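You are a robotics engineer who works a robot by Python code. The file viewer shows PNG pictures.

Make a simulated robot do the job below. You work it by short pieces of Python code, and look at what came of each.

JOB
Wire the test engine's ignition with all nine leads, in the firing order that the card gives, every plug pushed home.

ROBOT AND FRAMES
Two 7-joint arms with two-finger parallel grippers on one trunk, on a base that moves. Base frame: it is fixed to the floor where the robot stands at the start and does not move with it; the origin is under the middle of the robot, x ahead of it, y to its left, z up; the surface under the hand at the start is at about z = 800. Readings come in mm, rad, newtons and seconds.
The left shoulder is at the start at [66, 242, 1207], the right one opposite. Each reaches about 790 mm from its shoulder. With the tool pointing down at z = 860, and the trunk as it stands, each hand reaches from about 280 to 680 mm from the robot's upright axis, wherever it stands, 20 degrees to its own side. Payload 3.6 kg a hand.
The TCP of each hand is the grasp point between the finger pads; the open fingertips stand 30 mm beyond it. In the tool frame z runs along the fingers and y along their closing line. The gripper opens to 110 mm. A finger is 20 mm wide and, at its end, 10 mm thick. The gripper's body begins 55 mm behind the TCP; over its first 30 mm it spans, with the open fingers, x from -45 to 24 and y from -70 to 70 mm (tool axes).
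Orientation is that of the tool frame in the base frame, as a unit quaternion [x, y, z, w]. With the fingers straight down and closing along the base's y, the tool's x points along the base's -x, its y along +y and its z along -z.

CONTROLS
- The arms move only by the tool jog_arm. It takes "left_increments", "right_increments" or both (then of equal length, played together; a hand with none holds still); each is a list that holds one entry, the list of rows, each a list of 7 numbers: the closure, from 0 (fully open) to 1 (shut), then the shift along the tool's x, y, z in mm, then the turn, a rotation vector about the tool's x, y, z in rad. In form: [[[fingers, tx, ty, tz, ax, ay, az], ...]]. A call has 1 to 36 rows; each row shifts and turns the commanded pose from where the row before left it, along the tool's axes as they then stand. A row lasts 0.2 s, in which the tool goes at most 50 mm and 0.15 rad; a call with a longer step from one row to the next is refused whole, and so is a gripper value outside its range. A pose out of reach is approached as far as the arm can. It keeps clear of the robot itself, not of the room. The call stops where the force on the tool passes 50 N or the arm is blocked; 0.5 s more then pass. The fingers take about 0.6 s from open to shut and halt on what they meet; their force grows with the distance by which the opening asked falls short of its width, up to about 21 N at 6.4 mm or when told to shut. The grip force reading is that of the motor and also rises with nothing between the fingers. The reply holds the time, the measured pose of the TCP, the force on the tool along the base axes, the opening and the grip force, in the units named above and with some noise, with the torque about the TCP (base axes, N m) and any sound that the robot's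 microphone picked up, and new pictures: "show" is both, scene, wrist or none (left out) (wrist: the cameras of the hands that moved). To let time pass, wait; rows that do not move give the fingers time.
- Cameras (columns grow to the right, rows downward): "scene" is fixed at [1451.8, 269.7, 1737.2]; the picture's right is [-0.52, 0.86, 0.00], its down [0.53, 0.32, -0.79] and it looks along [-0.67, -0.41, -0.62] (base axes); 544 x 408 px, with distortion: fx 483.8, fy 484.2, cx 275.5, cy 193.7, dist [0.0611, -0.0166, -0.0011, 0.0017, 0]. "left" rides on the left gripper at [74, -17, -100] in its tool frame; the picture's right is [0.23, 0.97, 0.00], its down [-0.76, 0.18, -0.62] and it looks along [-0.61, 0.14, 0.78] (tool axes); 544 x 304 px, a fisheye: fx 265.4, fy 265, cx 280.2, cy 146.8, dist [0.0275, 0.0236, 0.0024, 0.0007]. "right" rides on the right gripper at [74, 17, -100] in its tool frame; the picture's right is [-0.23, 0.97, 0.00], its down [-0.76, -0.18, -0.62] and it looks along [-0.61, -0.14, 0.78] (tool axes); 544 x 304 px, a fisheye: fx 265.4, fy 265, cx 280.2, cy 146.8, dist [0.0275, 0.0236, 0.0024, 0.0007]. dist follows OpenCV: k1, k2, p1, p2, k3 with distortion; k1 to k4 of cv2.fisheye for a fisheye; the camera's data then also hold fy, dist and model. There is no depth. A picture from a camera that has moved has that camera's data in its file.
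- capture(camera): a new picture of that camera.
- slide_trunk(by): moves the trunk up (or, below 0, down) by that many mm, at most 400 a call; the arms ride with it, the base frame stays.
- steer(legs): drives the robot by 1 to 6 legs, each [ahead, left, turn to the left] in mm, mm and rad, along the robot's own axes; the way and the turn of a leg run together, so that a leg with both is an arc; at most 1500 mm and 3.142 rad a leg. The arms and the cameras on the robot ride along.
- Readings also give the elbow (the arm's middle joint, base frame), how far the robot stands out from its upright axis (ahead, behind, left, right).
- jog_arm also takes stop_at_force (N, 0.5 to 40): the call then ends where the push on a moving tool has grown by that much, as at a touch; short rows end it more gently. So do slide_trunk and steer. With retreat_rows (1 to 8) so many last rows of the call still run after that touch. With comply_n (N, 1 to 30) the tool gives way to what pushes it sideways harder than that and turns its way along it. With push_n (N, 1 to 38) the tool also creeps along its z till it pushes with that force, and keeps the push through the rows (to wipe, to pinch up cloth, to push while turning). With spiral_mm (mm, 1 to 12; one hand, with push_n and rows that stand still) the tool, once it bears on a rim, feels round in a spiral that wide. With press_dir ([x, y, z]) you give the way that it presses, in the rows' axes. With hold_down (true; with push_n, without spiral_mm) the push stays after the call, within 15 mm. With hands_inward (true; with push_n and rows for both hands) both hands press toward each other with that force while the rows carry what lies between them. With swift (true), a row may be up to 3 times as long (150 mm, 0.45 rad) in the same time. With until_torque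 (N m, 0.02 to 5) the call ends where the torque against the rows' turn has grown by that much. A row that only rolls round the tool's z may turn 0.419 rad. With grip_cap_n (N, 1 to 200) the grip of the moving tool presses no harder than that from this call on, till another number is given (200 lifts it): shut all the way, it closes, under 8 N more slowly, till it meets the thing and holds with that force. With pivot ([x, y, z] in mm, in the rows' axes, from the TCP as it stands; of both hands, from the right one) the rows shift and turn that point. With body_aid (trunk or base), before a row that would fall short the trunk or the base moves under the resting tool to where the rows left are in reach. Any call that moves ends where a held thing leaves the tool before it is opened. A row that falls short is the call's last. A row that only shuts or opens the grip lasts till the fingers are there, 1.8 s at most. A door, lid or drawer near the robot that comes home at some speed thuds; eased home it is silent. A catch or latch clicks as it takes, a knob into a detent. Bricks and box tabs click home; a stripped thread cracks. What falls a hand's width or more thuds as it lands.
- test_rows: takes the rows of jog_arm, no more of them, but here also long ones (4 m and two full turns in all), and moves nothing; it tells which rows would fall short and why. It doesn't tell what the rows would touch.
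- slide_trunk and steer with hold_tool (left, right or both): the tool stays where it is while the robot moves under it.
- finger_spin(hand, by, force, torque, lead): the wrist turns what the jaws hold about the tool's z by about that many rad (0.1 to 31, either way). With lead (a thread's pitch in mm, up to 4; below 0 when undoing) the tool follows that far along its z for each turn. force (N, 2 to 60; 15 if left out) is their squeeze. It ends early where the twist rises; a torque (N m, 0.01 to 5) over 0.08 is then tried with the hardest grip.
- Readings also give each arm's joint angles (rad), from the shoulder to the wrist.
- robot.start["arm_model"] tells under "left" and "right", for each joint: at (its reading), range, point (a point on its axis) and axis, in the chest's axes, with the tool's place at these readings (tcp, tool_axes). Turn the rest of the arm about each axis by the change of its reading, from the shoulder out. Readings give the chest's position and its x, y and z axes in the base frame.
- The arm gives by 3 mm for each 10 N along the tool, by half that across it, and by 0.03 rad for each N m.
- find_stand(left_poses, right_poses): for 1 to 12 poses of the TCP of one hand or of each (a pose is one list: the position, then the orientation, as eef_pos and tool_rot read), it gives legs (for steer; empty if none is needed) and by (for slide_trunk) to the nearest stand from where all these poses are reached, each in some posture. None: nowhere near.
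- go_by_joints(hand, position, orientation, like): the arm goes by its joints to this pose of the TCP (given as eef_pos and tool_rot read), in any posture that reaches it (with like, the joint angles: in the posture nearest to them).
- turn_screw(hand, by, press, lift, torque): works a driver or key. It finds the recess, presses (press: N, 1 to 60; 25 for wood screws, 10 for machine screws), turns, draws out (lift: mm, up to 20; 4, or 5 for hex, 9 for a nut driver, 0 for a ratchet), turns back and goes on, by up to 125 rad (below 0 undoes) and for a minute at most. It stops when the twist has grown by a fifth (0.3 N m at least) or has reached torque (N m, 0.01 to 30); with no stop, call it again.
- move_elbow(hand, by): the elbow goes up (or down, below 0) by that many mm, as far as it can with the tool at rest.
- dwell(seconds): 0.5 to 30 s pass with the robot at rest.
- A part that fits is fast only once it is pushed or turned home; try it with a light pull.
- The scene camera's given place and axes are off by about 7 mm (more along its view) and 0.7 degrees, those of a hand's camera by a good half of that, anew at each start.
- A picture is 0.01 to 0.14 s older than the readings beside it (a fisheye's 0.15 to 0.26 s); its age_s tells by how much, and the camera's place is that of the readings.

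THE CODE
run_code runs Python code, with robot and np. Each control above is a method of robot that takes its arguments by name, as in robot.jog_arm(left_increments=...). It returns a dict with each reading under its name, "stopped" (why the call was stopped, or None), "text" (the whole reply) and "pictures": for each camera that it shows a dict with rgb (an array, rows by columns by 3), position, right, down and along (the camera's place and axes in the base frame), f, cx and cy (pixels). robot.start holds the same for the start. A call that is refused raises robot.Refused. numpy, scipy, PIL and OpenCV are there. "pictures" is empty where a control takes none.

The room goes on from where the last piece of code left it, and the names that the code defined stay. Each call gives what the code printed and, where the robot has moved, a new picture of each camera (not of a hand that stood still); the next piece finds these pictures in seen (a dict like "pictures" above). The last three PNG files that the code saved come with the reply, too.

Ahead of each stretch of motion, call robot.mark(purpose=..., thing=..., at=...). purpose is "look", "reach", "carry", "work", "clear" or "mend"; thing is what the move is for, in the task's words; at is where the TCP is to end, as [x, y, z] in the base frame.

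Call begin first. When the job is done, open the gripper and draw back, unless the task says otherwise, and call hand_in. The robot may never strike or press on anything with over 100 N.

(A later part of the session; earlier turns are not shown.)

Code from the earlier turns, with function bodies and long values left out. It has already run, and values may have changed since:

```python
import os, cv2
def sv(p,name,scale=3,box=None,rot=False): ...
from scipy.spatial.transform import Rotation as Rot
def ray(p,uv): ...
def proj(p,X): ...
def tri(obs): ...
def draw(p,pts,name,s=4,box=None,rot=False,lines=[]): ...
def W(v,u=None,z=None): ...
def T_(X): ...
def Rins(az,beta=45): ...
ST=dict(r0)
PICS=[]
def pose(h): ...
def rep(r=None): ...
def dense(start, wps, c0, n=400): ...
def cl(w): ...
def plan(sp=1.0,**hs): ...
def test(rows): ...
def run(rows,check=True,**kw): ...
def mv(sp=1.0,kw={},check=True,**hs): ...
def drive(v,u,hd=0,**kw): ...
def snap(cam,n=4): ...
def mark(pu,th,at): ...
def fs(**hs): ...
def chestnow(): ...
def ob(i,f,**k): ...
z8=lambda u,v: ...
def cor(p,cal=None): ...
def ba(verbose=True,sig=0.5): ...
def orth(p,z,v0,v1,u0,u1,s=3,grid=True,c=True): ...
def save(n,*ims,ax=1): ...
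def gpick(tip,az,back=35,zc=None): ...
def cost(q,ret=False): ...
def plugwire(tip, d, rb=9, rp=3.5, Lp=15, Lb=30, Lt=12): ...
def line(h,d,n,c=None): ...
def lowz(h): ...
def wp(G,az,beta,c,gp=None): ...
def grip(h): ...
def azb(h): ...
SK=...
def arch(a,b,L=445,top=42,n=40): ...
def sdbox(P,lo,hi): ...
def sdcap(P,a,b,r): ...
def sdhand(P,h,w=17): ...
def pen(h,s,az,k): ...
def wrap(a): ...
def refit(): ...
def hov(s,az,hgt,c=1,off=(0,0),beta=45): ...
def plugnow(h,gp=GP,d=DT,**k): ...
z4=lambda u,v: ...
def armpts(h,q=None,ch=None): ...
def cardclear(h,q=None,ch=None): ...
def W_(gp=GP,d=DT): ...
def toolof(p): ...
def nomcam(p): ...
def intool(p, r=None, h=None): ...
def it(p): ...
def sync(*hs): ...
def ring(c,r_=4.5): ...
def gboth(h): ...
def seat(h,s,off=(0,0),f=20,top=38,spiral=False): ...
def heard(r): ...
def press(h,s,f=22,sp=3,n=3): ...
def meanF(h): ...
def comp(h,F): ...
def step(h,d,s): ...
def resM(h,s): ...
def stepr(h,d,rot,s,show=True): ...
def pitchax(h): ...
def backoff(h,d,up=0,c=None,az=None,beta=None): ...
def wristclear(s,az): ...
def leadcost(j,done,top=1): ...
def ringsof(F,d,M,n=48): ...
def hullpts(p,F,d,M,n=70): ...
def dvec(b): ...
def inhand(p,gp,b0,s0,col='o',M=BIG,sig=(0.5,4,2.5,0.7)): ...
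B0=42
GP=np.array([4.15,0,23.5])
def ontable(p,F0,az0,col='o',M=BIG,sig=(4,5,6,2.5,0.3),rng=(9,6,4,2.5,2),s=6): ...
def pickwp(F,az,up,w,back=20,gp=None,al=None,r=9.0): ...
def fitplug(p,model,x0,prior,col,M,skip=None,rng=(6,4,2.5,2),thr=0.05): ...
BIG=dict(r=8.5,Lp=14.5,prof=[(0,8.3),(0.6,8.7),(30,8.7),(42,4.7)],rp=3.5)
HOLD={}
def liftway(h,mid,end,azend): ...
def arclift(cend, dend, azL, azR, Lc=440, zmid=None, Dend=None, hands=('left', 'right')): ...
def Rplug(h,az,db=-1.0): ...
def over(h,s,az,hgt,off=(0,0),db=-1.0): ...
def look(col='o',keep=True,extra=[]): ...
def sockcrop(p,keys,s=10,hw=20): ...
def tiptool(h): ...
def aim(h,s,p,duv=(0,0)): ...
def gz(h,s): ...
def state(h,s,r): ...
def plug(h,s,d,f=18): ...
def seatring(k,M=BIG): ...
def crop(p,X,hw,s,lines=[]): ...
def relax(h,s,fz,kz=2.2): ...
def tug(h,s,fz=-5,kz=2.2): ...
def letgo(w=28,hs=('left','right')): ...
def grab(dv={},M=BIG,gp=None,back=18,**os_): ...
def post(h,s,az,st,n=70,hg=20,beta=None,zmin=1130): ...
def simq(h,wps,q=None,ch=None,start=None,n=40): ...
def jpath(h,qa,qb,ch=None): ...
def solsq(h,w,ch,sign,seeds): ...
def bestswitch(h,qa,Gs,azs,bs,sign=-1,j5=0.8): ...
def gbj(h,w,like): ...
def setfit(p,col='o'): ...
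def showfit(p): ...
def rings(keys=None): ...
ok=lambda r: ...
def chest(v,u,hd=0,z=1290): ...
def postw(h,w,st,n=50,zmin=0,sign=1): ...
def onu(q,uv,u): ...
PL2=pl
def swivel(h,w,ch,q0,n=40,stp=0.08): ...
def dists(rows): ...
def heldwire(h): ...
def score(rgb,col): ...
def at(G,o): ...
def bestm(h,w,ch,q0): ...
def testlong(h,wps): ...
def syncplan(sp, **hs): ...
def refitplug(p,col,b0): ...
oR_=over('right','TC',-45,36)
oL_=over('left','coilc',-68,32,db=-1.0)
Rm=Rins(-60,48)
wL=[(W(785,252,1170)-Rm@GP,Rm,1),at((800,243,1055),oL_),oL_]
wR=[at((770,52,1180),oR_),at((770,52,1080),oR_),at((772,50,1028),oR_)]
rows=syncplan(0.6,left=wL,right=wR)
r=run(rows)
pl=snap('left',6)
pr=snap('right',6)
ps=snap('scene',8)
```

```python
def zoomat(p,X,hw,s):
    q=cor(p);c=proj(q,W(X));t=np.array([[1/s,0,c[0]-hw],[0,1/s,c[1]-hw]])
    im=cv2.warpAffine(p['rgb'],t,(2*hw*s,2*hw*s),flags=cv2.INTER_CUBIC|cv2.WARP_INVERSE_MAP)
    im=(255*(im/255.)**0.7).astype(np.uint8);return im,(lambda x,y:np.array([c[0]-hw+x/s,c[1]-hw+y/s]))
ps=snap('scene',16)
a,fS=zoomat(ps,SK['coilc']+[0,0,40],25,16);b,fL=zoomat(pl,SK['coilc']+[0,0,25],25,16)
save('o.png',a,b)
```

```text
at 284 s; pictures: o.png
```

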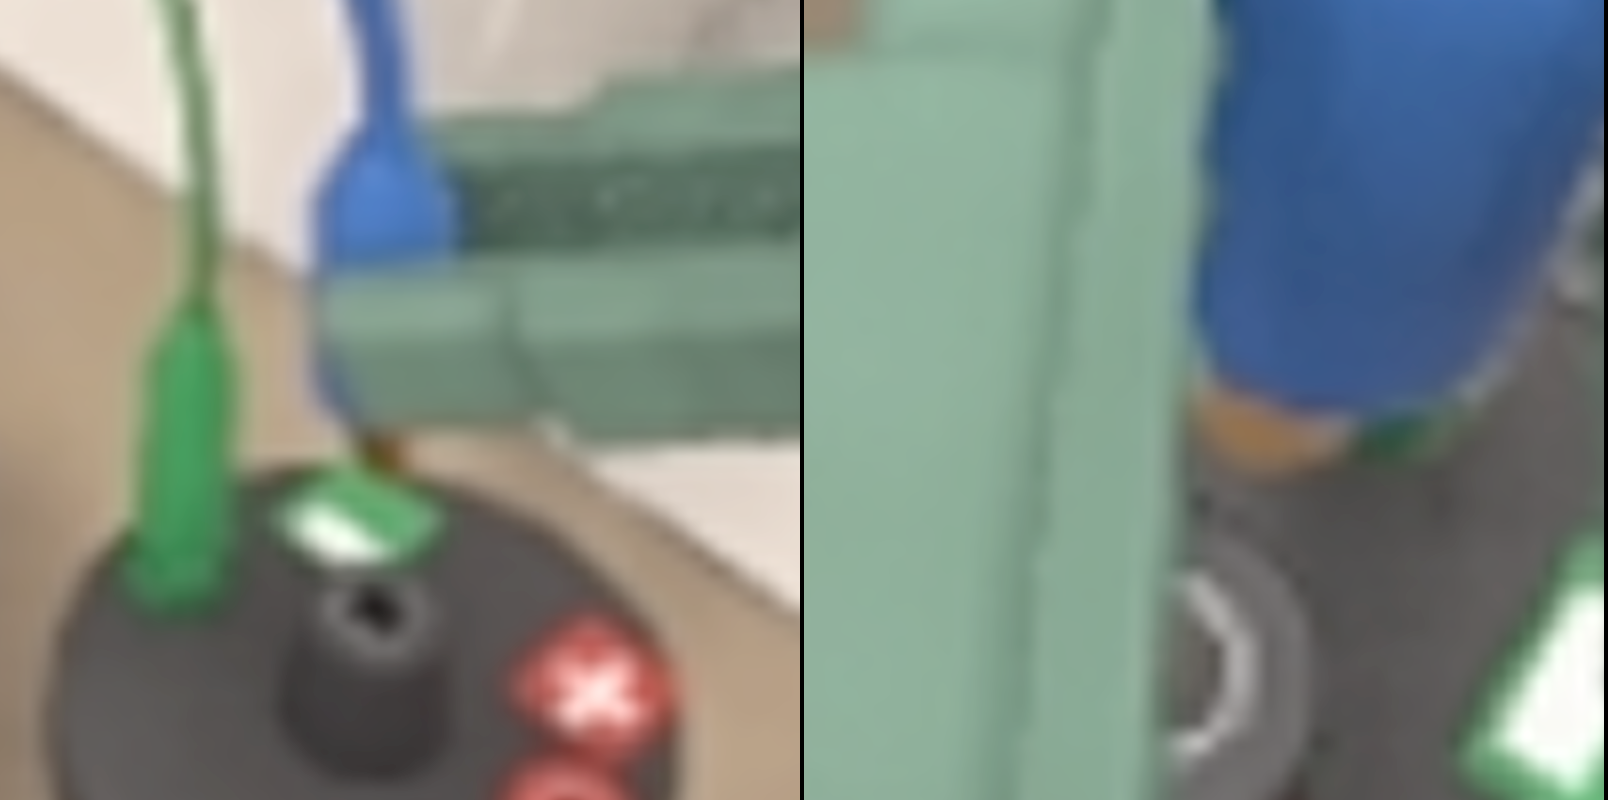

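```python
qs,ql=cor(ps),cor(pl)
Xp,e1=tri([(qs,fS(383,460)),(ql,fL(470,395))]);Xh,e2=tri([(qs,fS(374,606)),(ql,fL(346,668))])
print(T_(Xp),e1,T_(Xh),e2,'hole-pin',T_(Xh-Xp))
d=aim('left','coilc',pl,(1.7,3.5));t,R=pose('left');print('model tip',T_(t+R@tiptool('left')))
print(proj(qs,W(SK['coilc']+[0,0,60]))-proj(qs,W(SK['coilc'])))
```

```text
[801.2 236.9 958. ] [0.2873498214233054, 0.2873498214233124] [801.5 239.3 930.7] [1.201623153384689, 1.201623153384709] hole-pin [  0.3   2.4 -27.3]
left coilc seen off [-2.6  1.8  0. ] aim [ -0.5   1.4 -31.1] axis lean deg [-0.2  0.7]
model tip [803.1 238.6 965.9]
[  2.4 -19.6]
at 284 s; pictures: none, as the robot has not moved
```

```python
def plug2(h,s,c,d,rot,f=18,L=34):
    # turn about c (base) by rot (table axes), shift by d (table), then feel down
    t,R=pose(h);Q=Rot.from_rotvec(W(rot)).as_matrix();t2=c+Q@(t-c)+W(d)
    mark('work','plug',t2-[0,0,20])
    r=mv(0.35,**{h:[(t2,Q@R,1)]})
    r=run({h:line(h,[0,0,-L],int(L/2))},False,stop_at_force=f);state(h,s,r);return r
HOLD['left']['s']=25.5
r=plug2('left','coilc',Xp,[0.1,2.1,-18],pitchax('left')*np.radians(3));print(azb('left'))
if ok(r): tug('left','coilc')
```

```text
left coilc proud 2.7 G off [-1.6  3.9] F [2.  1.6 1.4] resM [-0.12, 0.01, 0.0] ['heard: snap', "stopped in row 17 (left hand): the force on the tool changed by as much as was asked; the commanded pose now lies on the row's line, as far along as the tool got"]
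(np.float64(-67.66400343871614), np.float64(65.55837287352144))
left coilc proud 1.3 G off [0.1 4.3] F [ 0.1  0.7 -4. ] resM [0.01, -0.04, 0.02] []
at 289 s; pictures: scene, left
```

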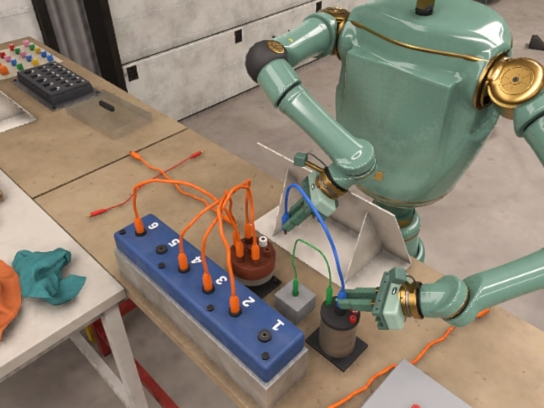

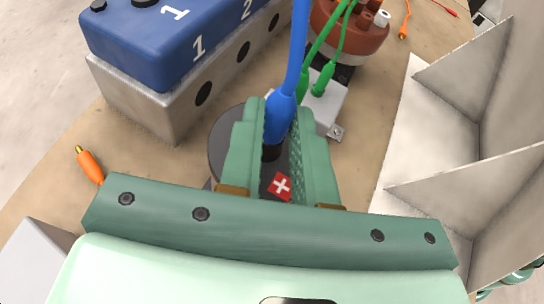

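```python
PRa=pr
oR_=over('right','TC',-45,32)
wR=[at((778,0,1000),oR_),oR_]
rows=plan(0.4,right=wR);print(test(rows))
mark('carry','blue lead',oR_[0])
r=run(rows,stop_at_force=None) if False else run(rows);rep(r);print(cardclear('right'))
pr=snap('right',6);ps=snap('scene',10)
save('o.png',sockcrop(pr,['TC','T1','T2']),showfit(pr))
save('o2.png',crop(ps,SK['TC']+[0,0,45],30,8,heldwire('right')+rings(['TC'])),sockcrop(PRa,['TC','T1']))
```

```text
every row is in reach
l tcp [795.1 265.3 966.6] F [ 0.3  1.1 -6.2] open 16.4 gf 21.0 el [ 501.8  561.5 1159.6] q [0.8, 1.02, -1.24, 1.63, -0.83, 0.6, -1.71]
r tcp [ 789.8  -17.3 1001. ] F [-0.7  0.3 -0.5] open 16.2 gf 20.4 el [ 670.3 -175.3 1298.4] q [1.71, 0.09, -2.13, 1.69, -2.64, 1.88, 1.9]
base [315.2  68.6] -0.74 chest [ 344.5   72.2 1294.1] t 291.5
  > right joints allow a turn about the tool's z of: [1.222, -5.236]
  > stops so far: 1
59
at 291 s; pictures: scene, right, o.png, o2.png
```

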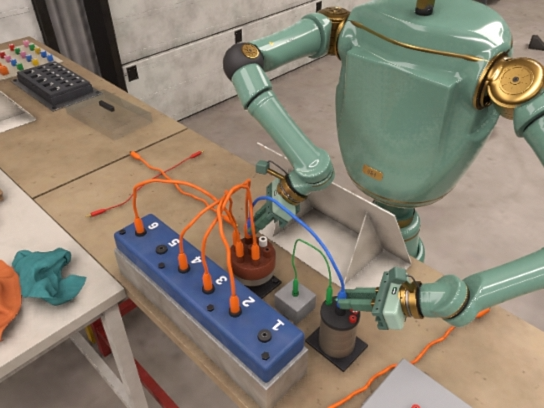

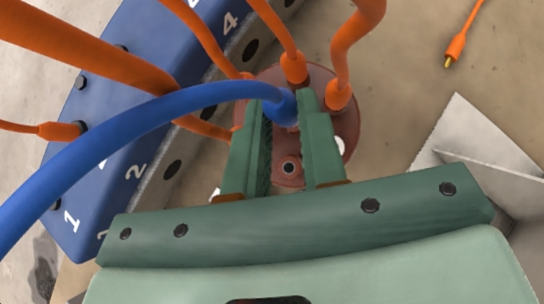

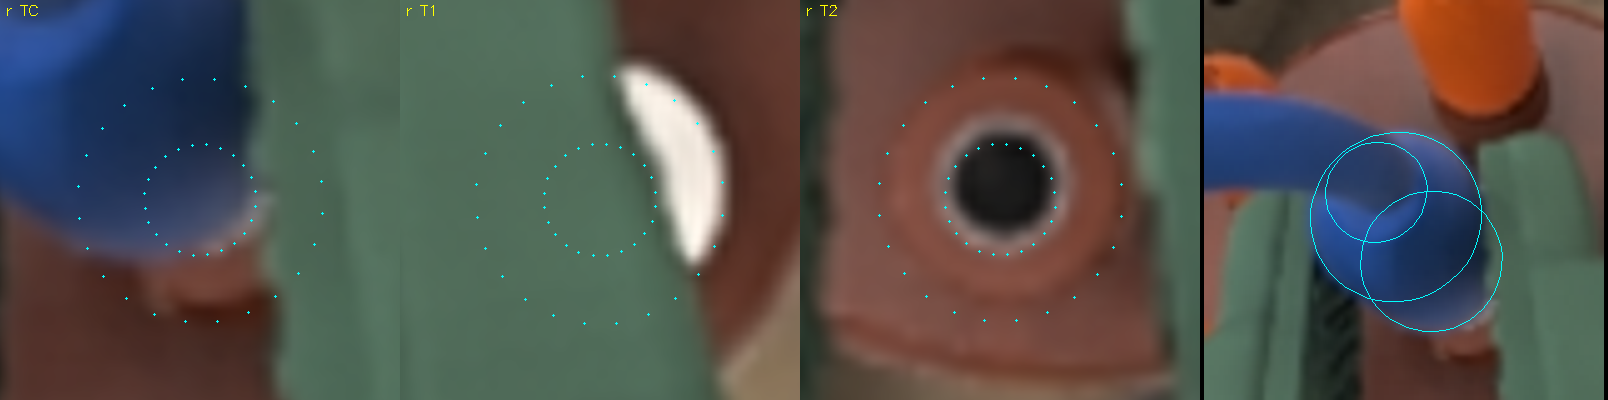

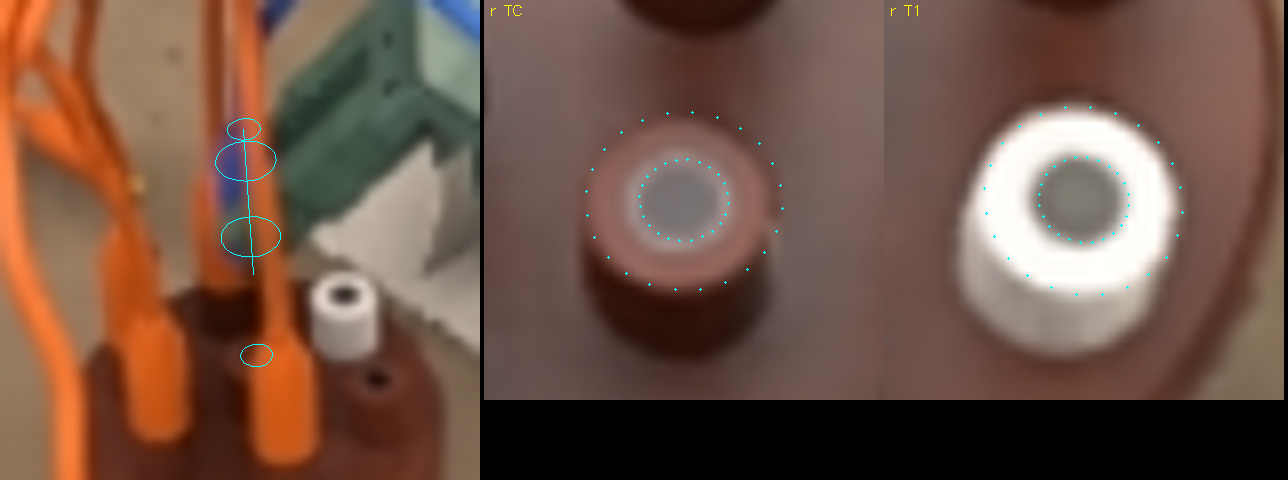

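```python
old=dict(HOLD['right']['fit'])
def big(p):
    q=it(p);o=old;c=proj(q,GP);box=(int(c[0])-25,int(c[1])-28,int(c[0])+25,int(c[1])+26)
    im=draw(q,[],None,10,box,False,[np.r_[r_,r_[:1]] for r_ in ringsof(o['F'],o['d'],o['M'])[1:]]);return (255*(im/255.)**0.6).astype(np.uint8)
o,im=inhand(pr,GP,B0,HOLD['right']['s']-1,'b',BIG,sig=(1.5,4,1.5,0.7));print(o['x'],old['x'])
save('o.png',big(PRa),big(pr),im)
```

```text
[-0.1 -2.6 18.5 -0.3] [-0.1 -0.9 18.8 -0. ]
at 291 s; pictures: o.png
```

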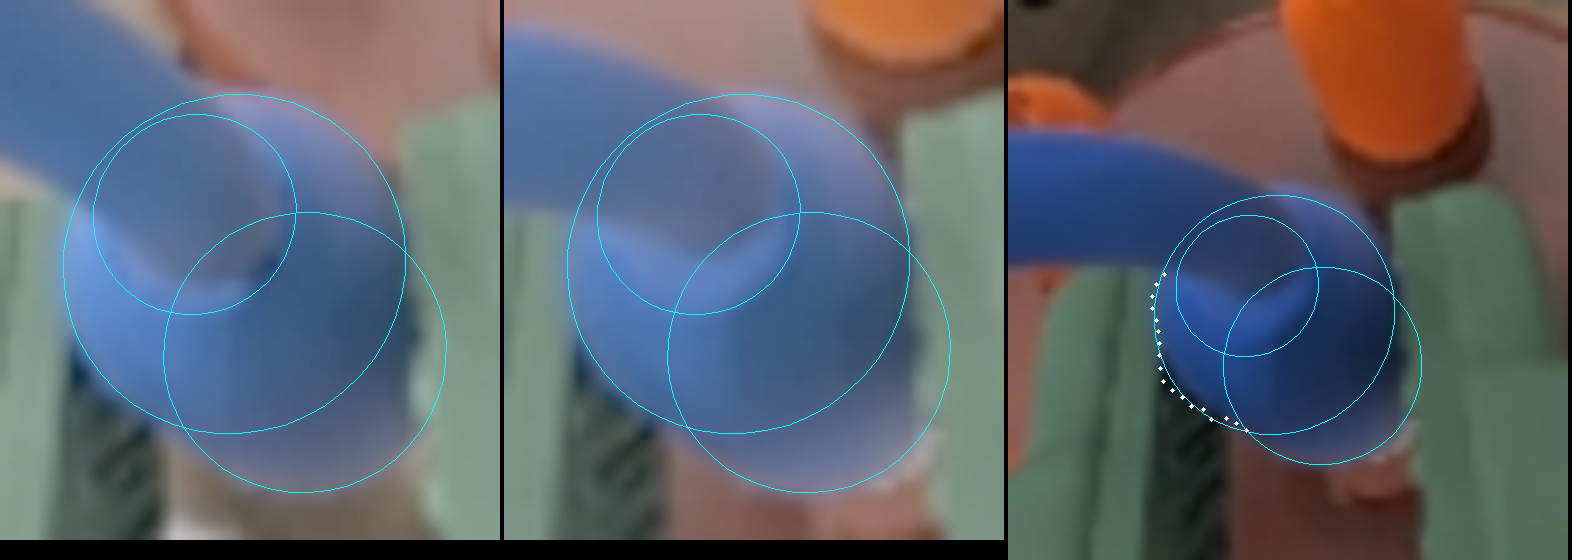

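```python
dR=aim('right','TC',pr,(0.4,-1.7))
r=plug('right','TC',dR+[0,0,1.5]);print(cardclear('right'),np.round(ST['right_joint angles'],2).tolist())
if ok(r): tug('right','TC')
```

```text
right TC seen off [ 0.5 -1.3  0. ] aim [  1.2  -0.7 -31.5] axis lean deg [-0.6  0.8]
right TC proud 0.6 G off [ 2.3 -0.5] F [2.7 0.8 1.2] resM [-0.07, 0.08, -0.01] ['heard: snap', "stopped in row 14 (right hand): the force on the tool changed by as much as was asked; the commanded pose now lies on the row's line, as far along as the tool got"]
35 [1.6, 0.05, -2.17, 1.6, -2.7, 1.83, 1.94]
right TC proud 1.0 G off [ 1.2 -1. ] F [ 1.1  1.9 -6.9] resM [0.05, -0.08, 0.03] []
at 296 s; pictures: scene, right
```

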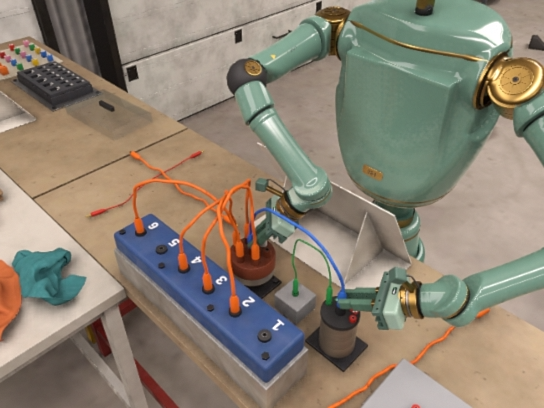

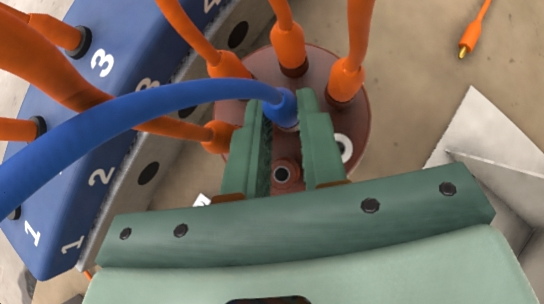

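```python
P262=[p for p in PICS if p['cam']=='left' and abs(p['st']['clock']-261.9)<1]
print(len(P262));pl=snap('left')
P284=[p for p in PICS if p['cam']=='left' and abs(p['st']['clock']-281.4)<1][-1]
save('o.png',orth(PL2,885,740,1030,200,560,2.6),orth(P284,885,740,1030,200,480,2.6))
save('o2.png',orth(PL2,803,740,1030,200,460,3),orth(P284,803,740,1030,200,460,3))
for p in(PL2,P284,pl):
    o,im=ontable(p,(987,315),-10);print(o)
```

```text
0
{'F': array([984.5, 314.9, 808.7]), 'az': np.float64(-13.29999233143997), 'pitch': np.float64(0.850228391542914)}
{'F': array([986.4, 315.7, 808.7]), 'az': np.float64(-12.79626044627641), 'pitch': np.float64(-0.03222035160754364)}
{'F': array([985.4, 314.1, 808.7]), 'az': np.float64(-13.402564952345767), 'pitch': np.float64(-0.29559049536326343)}
at 296 s; pictures: o.png, o2.png
```

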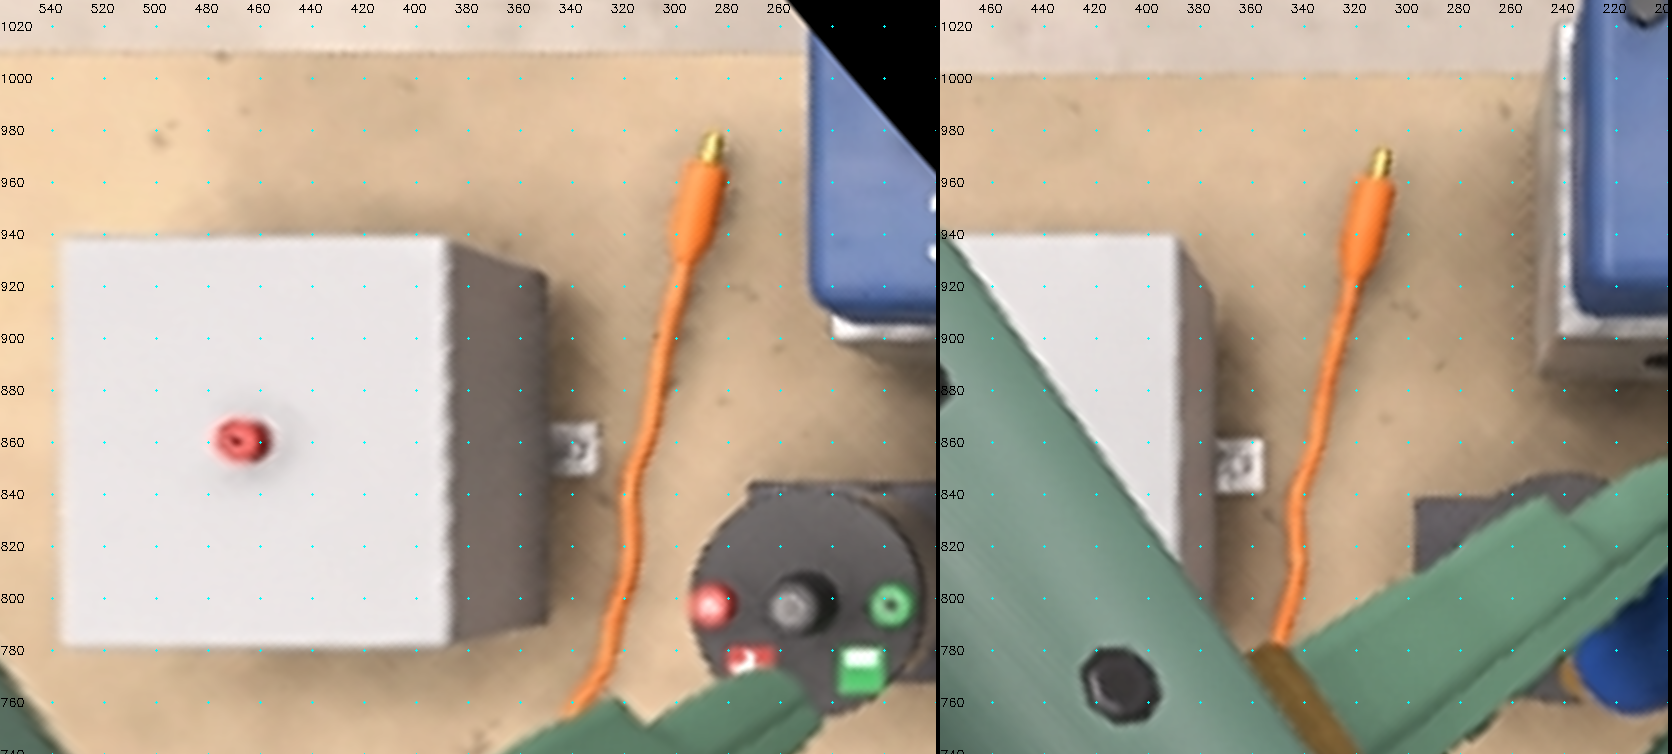

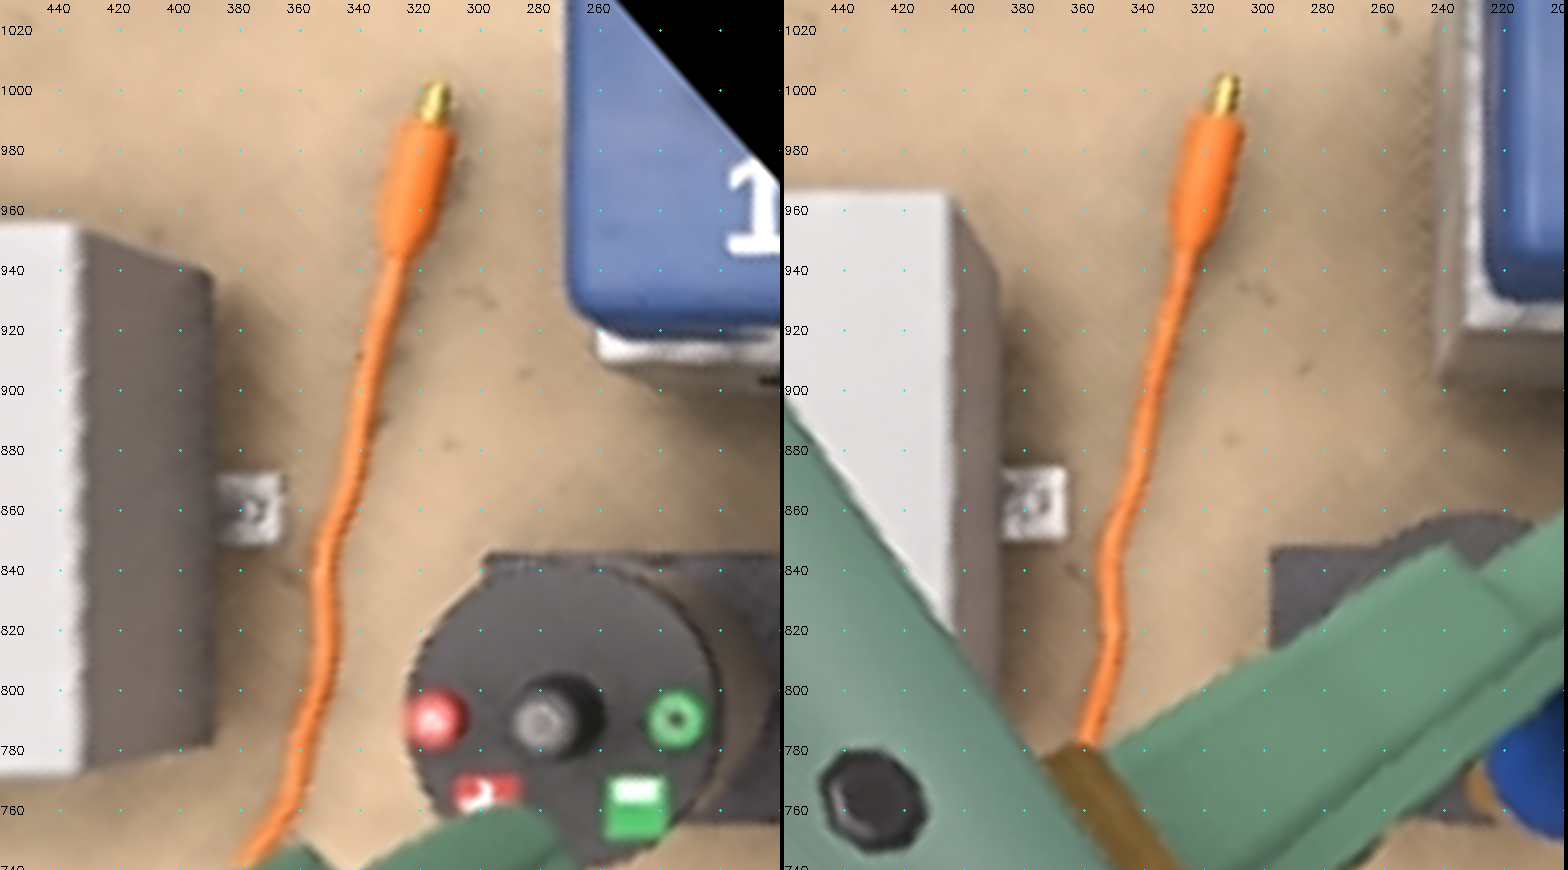

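```python
SK['supply']=np.array([861.,462.,894.])
q=it(pr)
for uv in[(97,263),(114,214),(463,162),(495,215),(85,300),(490,228),(530,300)]:
    d=ray(q,np.array(uv,float));c=q['position'];print(uv,'x=20:',c+d*(20-c[0])/d[0],'x=24:',c+d*(24-c[0])/d[0])
def bm(h,w,st,seeds):
    ch=chest(*st)
    for q0 in seeds:
        b=bestm(h,w,ch,q0)
        if b: return b
SR=[[1.3,.16,-2.3,.8,-2.6,.6,-1.4],[1.2,0,-2,.8,-2.2,.6,-1.8]]
for st in[(318,400,0,1290),(318,450,0,1290),(318,400,0,1240),(318,450,0,1240),(318,350,0,1240),(318,350,0,1290)]:
    print(st,'R far',bm('right',pickwp((985.4,314.5),-2,0,30,18),st,SR))
    print('      L near',bm('left',pickwp((481,432),172,0,30,18),st,[[1.0,-.29,-1.98,.92,-1.78,1.79,.41]]))
    print('      L far',bm('left',pickwp((985.4,314.5),-2,0,30,18),st,SR))
    print('      R near',bm('right',pickwp((481,432),172,0,30,18),st,[[1.0,-.29,-1.98,.92,-1.78,1.79,.41]]))
```

```text
(97, 263) x=20: [ 20.  -56.4 -72.4] x=24: [ 24.  -51.2 -74.5]
(114, 214) x=20: [ 20.  -58.9 -52.4] x=24: [ 24.  -53.6 -55.9]
(463, 162) x=20: [ 20.   56.6 -53.5] x=24: [ 24.   53.5 -56.9]
(495, 215) x=20: [ 20.   55.9 -72.8] x=24: [ 24.   52.9 -74.9]
(85, 300) x=20: [ 20.  -55.1 -84.9] x=24: [ 24.  -50.1 -86.1]
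(490, 228) x=20: [ 20.   52.6 -75.7] x=24: [ 24.   49.9 -77.6]
(530, 300) x=20: [ 20.   53.2 -94.4] x=24: [ 24.   50.5 -94.9]
(318, 400, 0, 1290) R far (np.float64(0.12), [1.28, -0.06, -2.44, 0.73, -2.73, 0.66, -1.3], array([ 646.3,  196.7, 1157.8]), 31)
      L near (np.float64(0.57), [0.81, 0.17, -1.61, 1.38, -2.26, 2.0, 0.46], array([ 574.3,  666.8, 1057.5]), 141)
      L far None
      R near (np.float64(0.53), [0.78, 0.13, -1.56, 1.34, -2.12, 1.78, 0.75], array([ 567.3,  148.3, 1050.5]), -36)
(318, 450, 0, 1290) R far (np.float64(0.0), [1.32, 0.07, -2.44, 0.86, -2.86, 0.65, -1.2], array([ 653.8,  206.4, 1169.1]), 40)
      L near (np.float64(0.41), [0.79, 0.01, -1.57, 1.22, -2.31, 2.04, 0.43], array([ 569.3,  667. , 1053. ]), 141)
      L far None
      R near (np.float64(0.68), [0.78, 0.28, -1.56, 1.47, -2.11, 1.77, 0.73], array([ 564.8,  150.9, 1055.2]), -34)
(318, 400, 0, 1240) R far (np.float64(0.08), [1.52, 0.01, -2.47, 1.09, -2.79, 0.82, -1.24], array([ 681.3,  173. , 1167.2]), 56)
      L near (np.float64(0.63), [0.91, 0.23, -1.61, 1.6, -2.2, 2.02, 0.6], array([ 599.4,  684.3, 1021.9]), 141)
      L far None
      R near (np.float64(0.58), [0.89, 0.18, -1.58, 1.56, -2.05, 1.76, 0.92], array([ 596.8,  130.7, 1017.2]), -46)
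(318, 450, 0, 1240) R far None
      L near (np.float64(0.47), [0.86, 0.07, -1.55, 1.45, -2.29, 2.1, 0.57], array([ 592.2,  685.3, 1010.9]), 141)
      L far None
      R near (np.float64(0.74), [0.9, 0.34, -1.59, 1.69, -2.04, 1.76, 0.9], array([ 592.8,  133.2, 1024.4]), -43)
(318, 350, 0, 1240) R far (np.float64(0.15), [1.46, -0.1, -2.42, 0.95, -2.7, 0.85, -1.36], array([ 673.2,  158.8, 1151.1]), 44)
      L near (np.float64(0.77), [1.01, 0.37, -1.73, 1.72, -2.06, 1.88, 0.63], array([ 610.3,  678.6, 1048.2]), 141)
      L far (np.float64(0.17), [1.32, -0.23, -2.22, 0.67, -2.69, 0.83, -1.64], array([ 649.9,  498.1, 1116.9]), 159)
      R near (np.float64(0.42), [0.89, 0.02, -1.58, 1.4, -2.06, 1.77, 0.92], array([ 596. ,  130.5, 1015.8]), -44)
(318, 350, 0, 1290) R far (np.float64(0.2), [1.16, -0.2, -2.32, 0.47, -2.63, 0.65, -1.54], array([ 622.9,  191.8, 1132.8]), 4)
      L near (np.float64(0.72), [0.88, 0.32, -1.71, 1.5, -2.14, 1.89, 0.48], array([ 583. ,  661.7, 1075.4]), 141)
      L far None
      R near (np.float64(0.36), [0.77, -0.04, -1.55, 1.16, -2.13, 1.79, 0.74], array([ 564.6,  149.6, 1051.6]), -34)
at 296 s; pictures: none, as the robot has not moved
```

```python
mark('clear','blue lead',W(720,-60,1230))
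letgo(25)
wR=[backoff('right',28,4),wp((770,4,1005),-45,42,cl(26)),wp((758,8,1120),-40,36,cl(28)),wp((735,-25,1200),10,18,cl(30)),wp((715,-70,1200),70,5,cl(30))]
wL=[backoff('left',28,6),wp((780,290,1020),-70,58,cl(28)),wp((765,295,1110),-75,42,cl(30)),wp((745,280,1180),-80,25,cl(30)),wp((725,255,1200),-85,8,cl(30))]
for h,w in(('left',wL),('right',wR)):
    for q,e in simq(h,w,n=8): pt,t=armpts(h,q);print('  ',np.round(q,2).tolist(),round(e,1),pt[3],pt[5],cardclear(h,q))
rows=syncplan(0.85,left=wL,right=wR);print(len(rows['left']),test(rows))
```

```text
open [25.5, 25.5] ['stops so far: 1']
   [0.8, 1.01, -1.24, 1.62, -0.83, 0.6, -1.72] 0.0 [ 502.5  561.9 1158.9] [ 731.5  426.7 1044.3] 147
   [0.9, 1.17, -1.29, 1.74, -0.89, 0.65, -1.62] 0.1 [ 482.9  589.  1199.6] [ 718.5  459.3 1092.3] 162
   [1.19, 1.27, -1.44, 1.88, -1.17, 0.78, -1.29] 0.0 [ 480.   601.4 1243.8] [ 719.4  456.5 1169.5] 174
   [1.43, 1.27, -1.47, 1.96, -1.42, 1.05, -1.09] 0.0 [ 486.4  602.2 1270.9] [ 725.8  440.9 1247.7] 201
   [1.61, 1.22, -1.47, 1.99, -1.58, 1.34, -1.01] 0.0 [ 502.8  595.6 1292.3] [ 728.4  415.4 1314.7] 230
   [1.76, 1.12, -1.48, 1.99, -1.69, 1.59, -0.98] 0.1 [ 528.6  580.6 1315.6] [ 728.5  377.7 1367.2] 253
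   [1.88, 1.01, -1.52, 1.99, -1.78, 1.78, -0.97] 0.0 [ 553.2  560.9 1338.7] [ 726.1  335.9 1396.2] 262
   [1.96, 0.89, -1.57, 1.99, -1.86, 1.92, -0.97] 0.0 [ 577.2  534.7 1362.3] [ 722.   288.7 1410.8] 263
   [1.6, 0.05, -2.17, 1.58, -2.67, 1.83, 1.91] 0.0 [ 672.5 -166.  1264.3] [ 707.8   70.6 1101.4] 40
   [1.84, 0.02, -2.04, 1.82, -2.56, 2.02, 1.88] 0.0 [ 669.4 -154.9 1343.9] [ 662.2  101.8 1210.3] 72
   [2.03, 0.18, -1.86, 1.96, -2.38, 1.99, 1.63] 0.0 [ 651.9 -201.  1403.9] [ 654.2   75.  1316.9] 165
   [2.09, 0.39, -1.76, 2.07, -2.22, 1.84, 1.27] 0.0 [ 631.7 -263.4 1419.2] [ 651.6   21.4 1372.1] 215
   [2.09, 0.57, -1.69, 2.1, -2.03, 1.72, 0.85] 0.0 [ 610.7 -316.6 1411.7] [ 664.   -32.3 1400.7] 242
   [2.1, 0.65, -1.7, 2.09, -1.89, 1.67, 0.41] 0.2 [ 598.  -339.  1407.7] [ 676.5  -60.5 1406.4] 248
   [2.12, 0.7, -1.73, 2.05, -1.78, 1.68, -0.06] 0.2 [ 589.3 -350.6 1407.8] [ 691.3  -79.8 1410.3] 253
   [2.15, 0.71, -1.78, 2.0, -1.71, 1.74, -0.53] 0.2 [ 584.9 -353.7 1411.5] [ 707.4  -91.5 1412.4] 257
27 every row is in reach
at 297 s; pictures: scene, right, left
```

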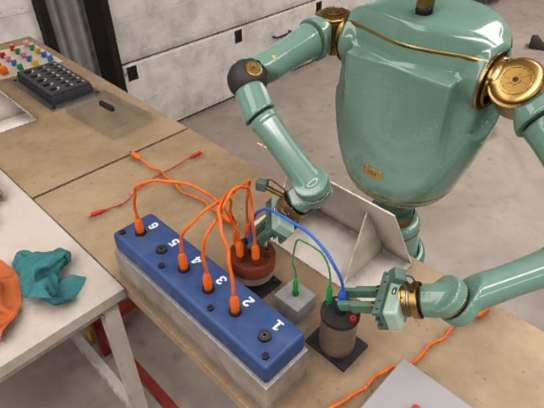

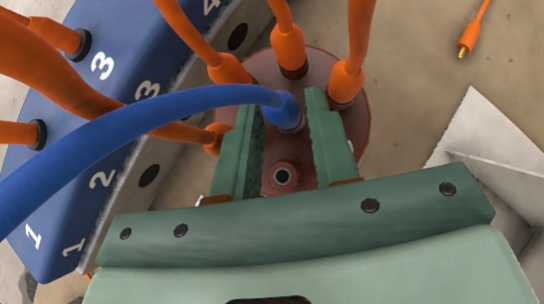

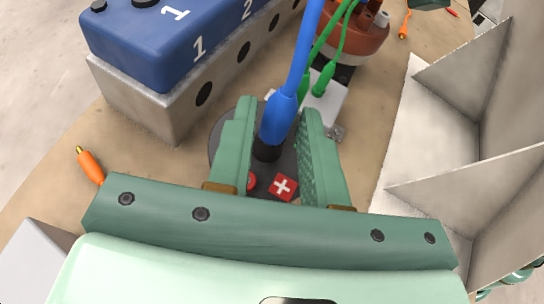

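```python
r=run(rows);rep(r)
ps=snap('scene',8);pr=snap('right')
save('o.png',crop(ps,SK['coilc']+[0,0,15],22,10,seatring('coilc')),crop(ps,SK['TC']+[0,0,25],22,10,seatring('TC')),crop(pr,SK['TC']+[0,0,20],30,7,seatring('TC')))
```

```text
l tcp [ 722.4  261.9 1222.9] F [ 0.1 -1.2  0.8] open 30.2 gf 0.1 el [ 582.1  536.2 1356.4] q [1.94, 0.89, -1.53, 2.0, -1.89, 1.96, -0.96]
r tcp [ 714.5  -74.8 1222.6] F [0.7 0.6 0.6] open 29.5 gf 0.0 el [ 588.2 -354.2 1405. ] q [2.12, 0.7, -1.75, 1.99, -1.73, 1.77, -0.54]
base [315.2  68.6] -0.74 chest [ 345.2   71.4 1292.8] t 303.0
  > left joints allow a turn about the tool's z of: [2.094, -4.538]
  > right joints allow a turn about the tool's z of: [4.014, -2.443]
  > stops so far: 1
at 303 s; pictures: scene, right, left, o.png
```

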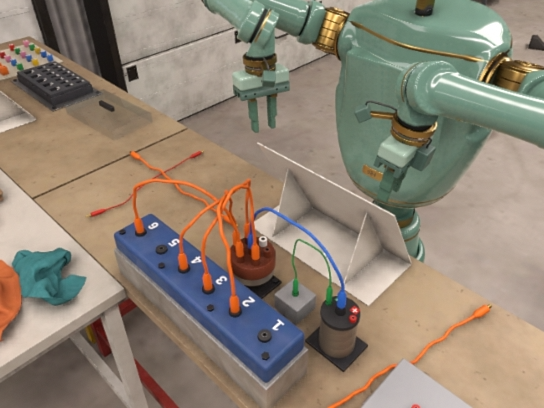

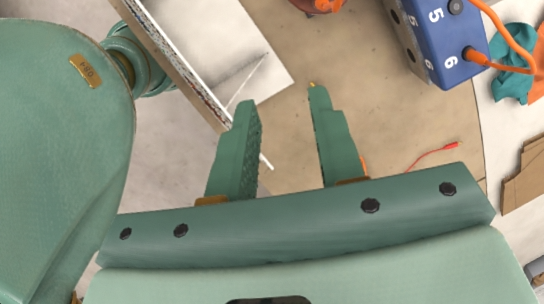

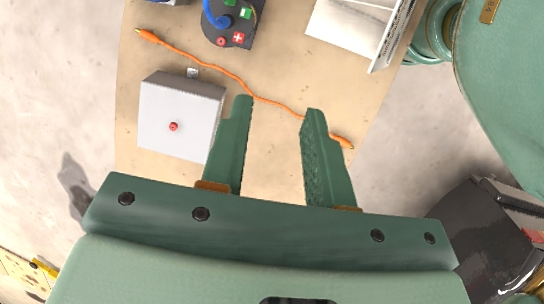

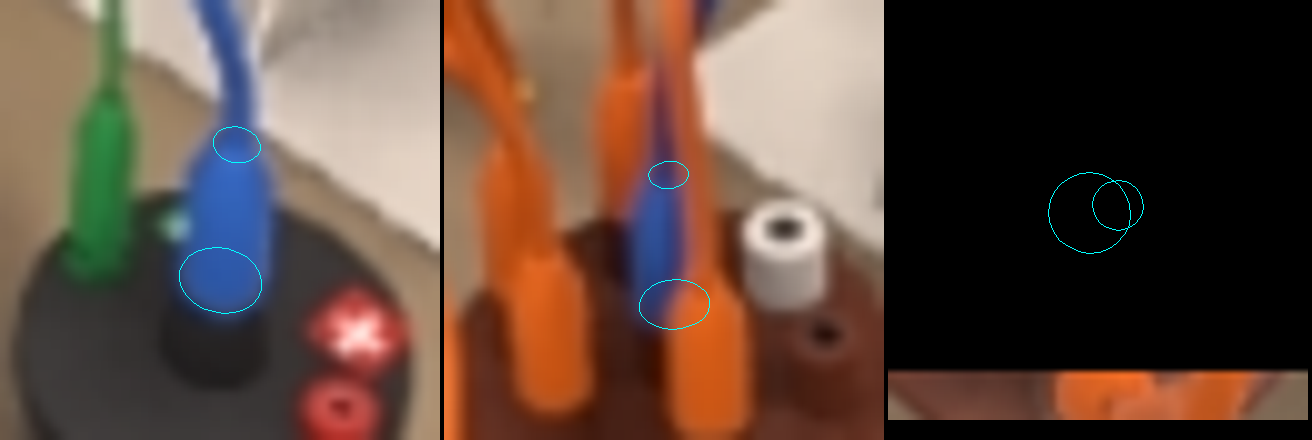

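```python
P303=snap('left')
mark('reach','orange lead for cylinder 1',pickwp((700,-744),-90,0,30)[0])
r=drive(313,-449,0);rep(r)
pl=snap('left');pr=snap('right')
P277=[p for p in PICS if p['cam']=='right' and abs(p['st']['clock']-277.2)<1][-1]
oL,im=ontable(pl,(698,-221),90);oR,im2=ontable(P277,(700,-744),-90);print(oL,oR);save('o.png',im,im2)
wL=[wp((712,-262,1080),-88,-16,cl(30)),wp((702,-252,935),-90,-38,cl(30)),pickwp(oL['F'],oL['az'],40,30)]
wR=[wp((705,-690,1080),80,-18,cl(30)),wp((700,-722,935),86,-38,cl(30)),pickwp(oR['F'],oR['az'],40,30)]
for h,w,o in(('left',wL,oL),('right',wR,oR)):
    for q,e in simq(h,w+[pickwp(o['F'],o['az'],0,30,18)],n=7): pt,t=armpts(h,q);print('  ',np.round(q,2).tolist(),round(e,1),pt[3],pt[5],cardclear(h,q))
rows=plan(0.85,left=wL,right=wR);print(len(rows['left']),test(rows))
```

```text
l tcp [ 718.4 -249.7 1222.6] F [0.6 0.2 0.5] open 30.2 gf 0.0 el [ 571.2   22.4 1355.5] q [1.93, 0.89, -1.53, 2.01, -1.89, 1.96, -0.96]
r tcp [ 715.3 -586.1 1222.8] F [0.4 0.8 0.6] open 29.5 gf 0.1 el [ 593.  -863.4 1402.8] q [2.12, 0.7, -1.75, 1.99, -1.73, 1.77, -0.54]
base [ 315.2 -444.6] 0.07 chest [ 342.6 -444.4 1293.5] t 306.8
  > stops so far: 1
{'F': array([ 696.2, -220.5,  808.7]), 'az': np.float64(89.90474289140937), 'pitch': np.float64(0.7224448217233194)} {'F': array([ 697.5, -742.7,  808.7]), 'az': np.float64(-88.92943510149969), 'pitch': np.float64(-0.3575160625569878)}
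   [1.93, 0.89, -1.53, 2.01, -1.89, 1.95, -0.96] 0.0 [ 571.1   21.8 1356.3] [ 713.8 -224.1 1410.8] 243
   [1.9, 0.76, -1.67, 2.04, -2.05, 1.99, -0.9] 0.1 [ 599.5   -7.5 1353.2] [ 714.8 -273.1 1355.7] 217
   [1.85, 0.62, -1.83, 2.02, -2.19, 2.02, -0.84] 0.1 [ 628.1  -44.8 1341.4] [ 713.8 -316.1 1287.8] 173
   [1.75, 0.47, -1.98, 1.95, -2.33, 2.03, -0.76] 0.1 [ 651.4  -84.7 1314.1] [ 708.8 -347.8 1207.9] 134
   [1.63, 0.3, -2.13, 1.8, -2.43, 2.04, -0.71] 0.2 [ 666.8 -133.4 1273. ] [ 702.7 -376.2 1119.3] 115
   [1.47, 0.16, -2.25, 1.58, -2.49, 2.03, -0.69] 0.2 [ 665.8 -174.6 1221.9] [ 696.9 -391.4 1032.5] 77
   [1.29, 0.07, -2.31, 1.31, -2.52, 1.96, -0.71] 0.2 [ 648.6 -201.7 1166.3] [ 695.8 -394.2  955.2] 40
   [2.12, 0.7, -1.75, 1.98, -1.73, 1.77, -0.54] 0.0 [ 592.2 -865.4 1406. ] [ 710.  -601.2 1412.2] 460
   [2.13, 0.76, -1.92, 2.04, -1.86, 1.83, -0.69] 0.1 [ 582.9 -881.8 1396.9] [ 713.5 -626.1 1360.9] 462
   [2.08, 0.74, -2.09, 2.07, -2.01, 1.84, -0.74] 0.1 [ 592.3 -877.3 1384.2] [ 715.6 -630.8 1295.9] 448
   [1.96, 0.63, -2.23, 2.03, -2.16, 1.81, -0.69] 0.1 [ 619.3 -851.6 1359.2] [ 713.8 -617.9 1217. ] 413
   [1.79, 0.48, -2.34, 1.91, -2.29, 1.8, -0.61] 0.2 [ 648.7 -810.  1315.8] [ 710.1 -599.6 1126.8] 373
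   [1.6, 0.3, -2.44, 1.71, -2.37, 1.8, -0.57] 0.2 [ 664.7 -759.  1258. ] [ 699.3 -576.1 1036.4] 344
   [1.4, 0.19, -2.48, 1.45, -2.41, 1.74, -0.58] 0.2 [ 656.9 -726.9 1194.8] [ 694.2 -568.9  955.3] 345
12 every row is in reach
at 307 s; pictures: scene, right, left, o.png
```

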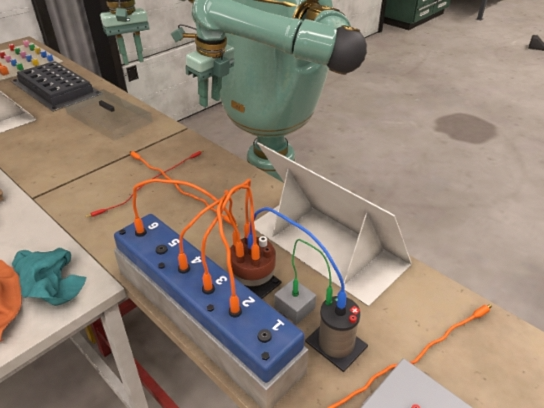

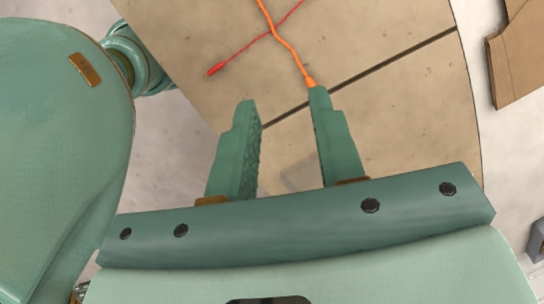

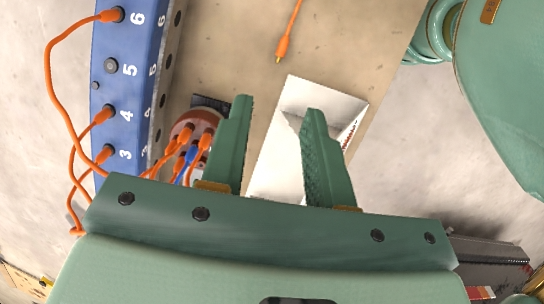

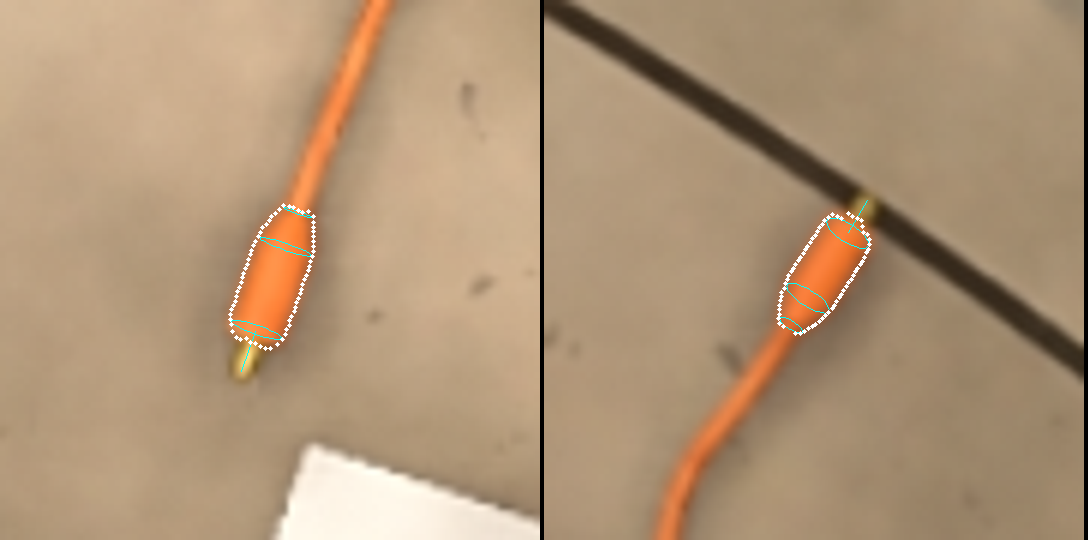

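```python
r=run(rows);rep(r);print(cardclear('left'))
oL0,oR0=oL,oR
pl=snap('left');pr=snap('right')
oL,im=ontable(pl,oL['F'],oL['az']);oR,im2=ontable(pr,oR['F'],oR['az']);print(oL,oR);save('o.png',im,im2)
q=simq('left',[pickwp(oL['F'],oL['az'],0,30,18)])[-1][0];print(cardclear('left',q))
```

```text
l tcp [ 695.7 -255.1  867.3] F [ 0.4 -0.  -0.3] open 30.2 gf 0.1 el [ 660.8 -190.6 1196.8] q [1.4, 0.1, -2.3, 1.47, -2.49, 2.02, -0.69]
r tcp [ 697.2 -707.9  867. ] F [ 1.3 -0.7  0.4] open 29.5 gf 0.0 el [ 666.9 -735.9 1227.7] q [1.51, 0.22, -2.48, 1.6, -2.4, 1.8, -0.57]
base [ 315.3 -444.3] 0.07 chest [ 343.8 -442.7 1291.9] t 309.8
  > left joints allow a turn about the tool's z of: [2.443, -3.84]
  > right joints allow a turn about the tool's z of: [3.84, -2.443]
  > stops so far: 1
62
{'F': array([ 695. , -221.3,  808.8]), 'az': np.float64(90.11975755149163), 'pitch': np.float64(-0.746207996151135)} {'F': array([ 697.4, -743.6,  808.9]), 'az': np.float64(-89.68397630791385), 'pitch': np.float64(-0.6073522800087592)}
41
at 310 s; pictures: scene, right, left, o.png
```

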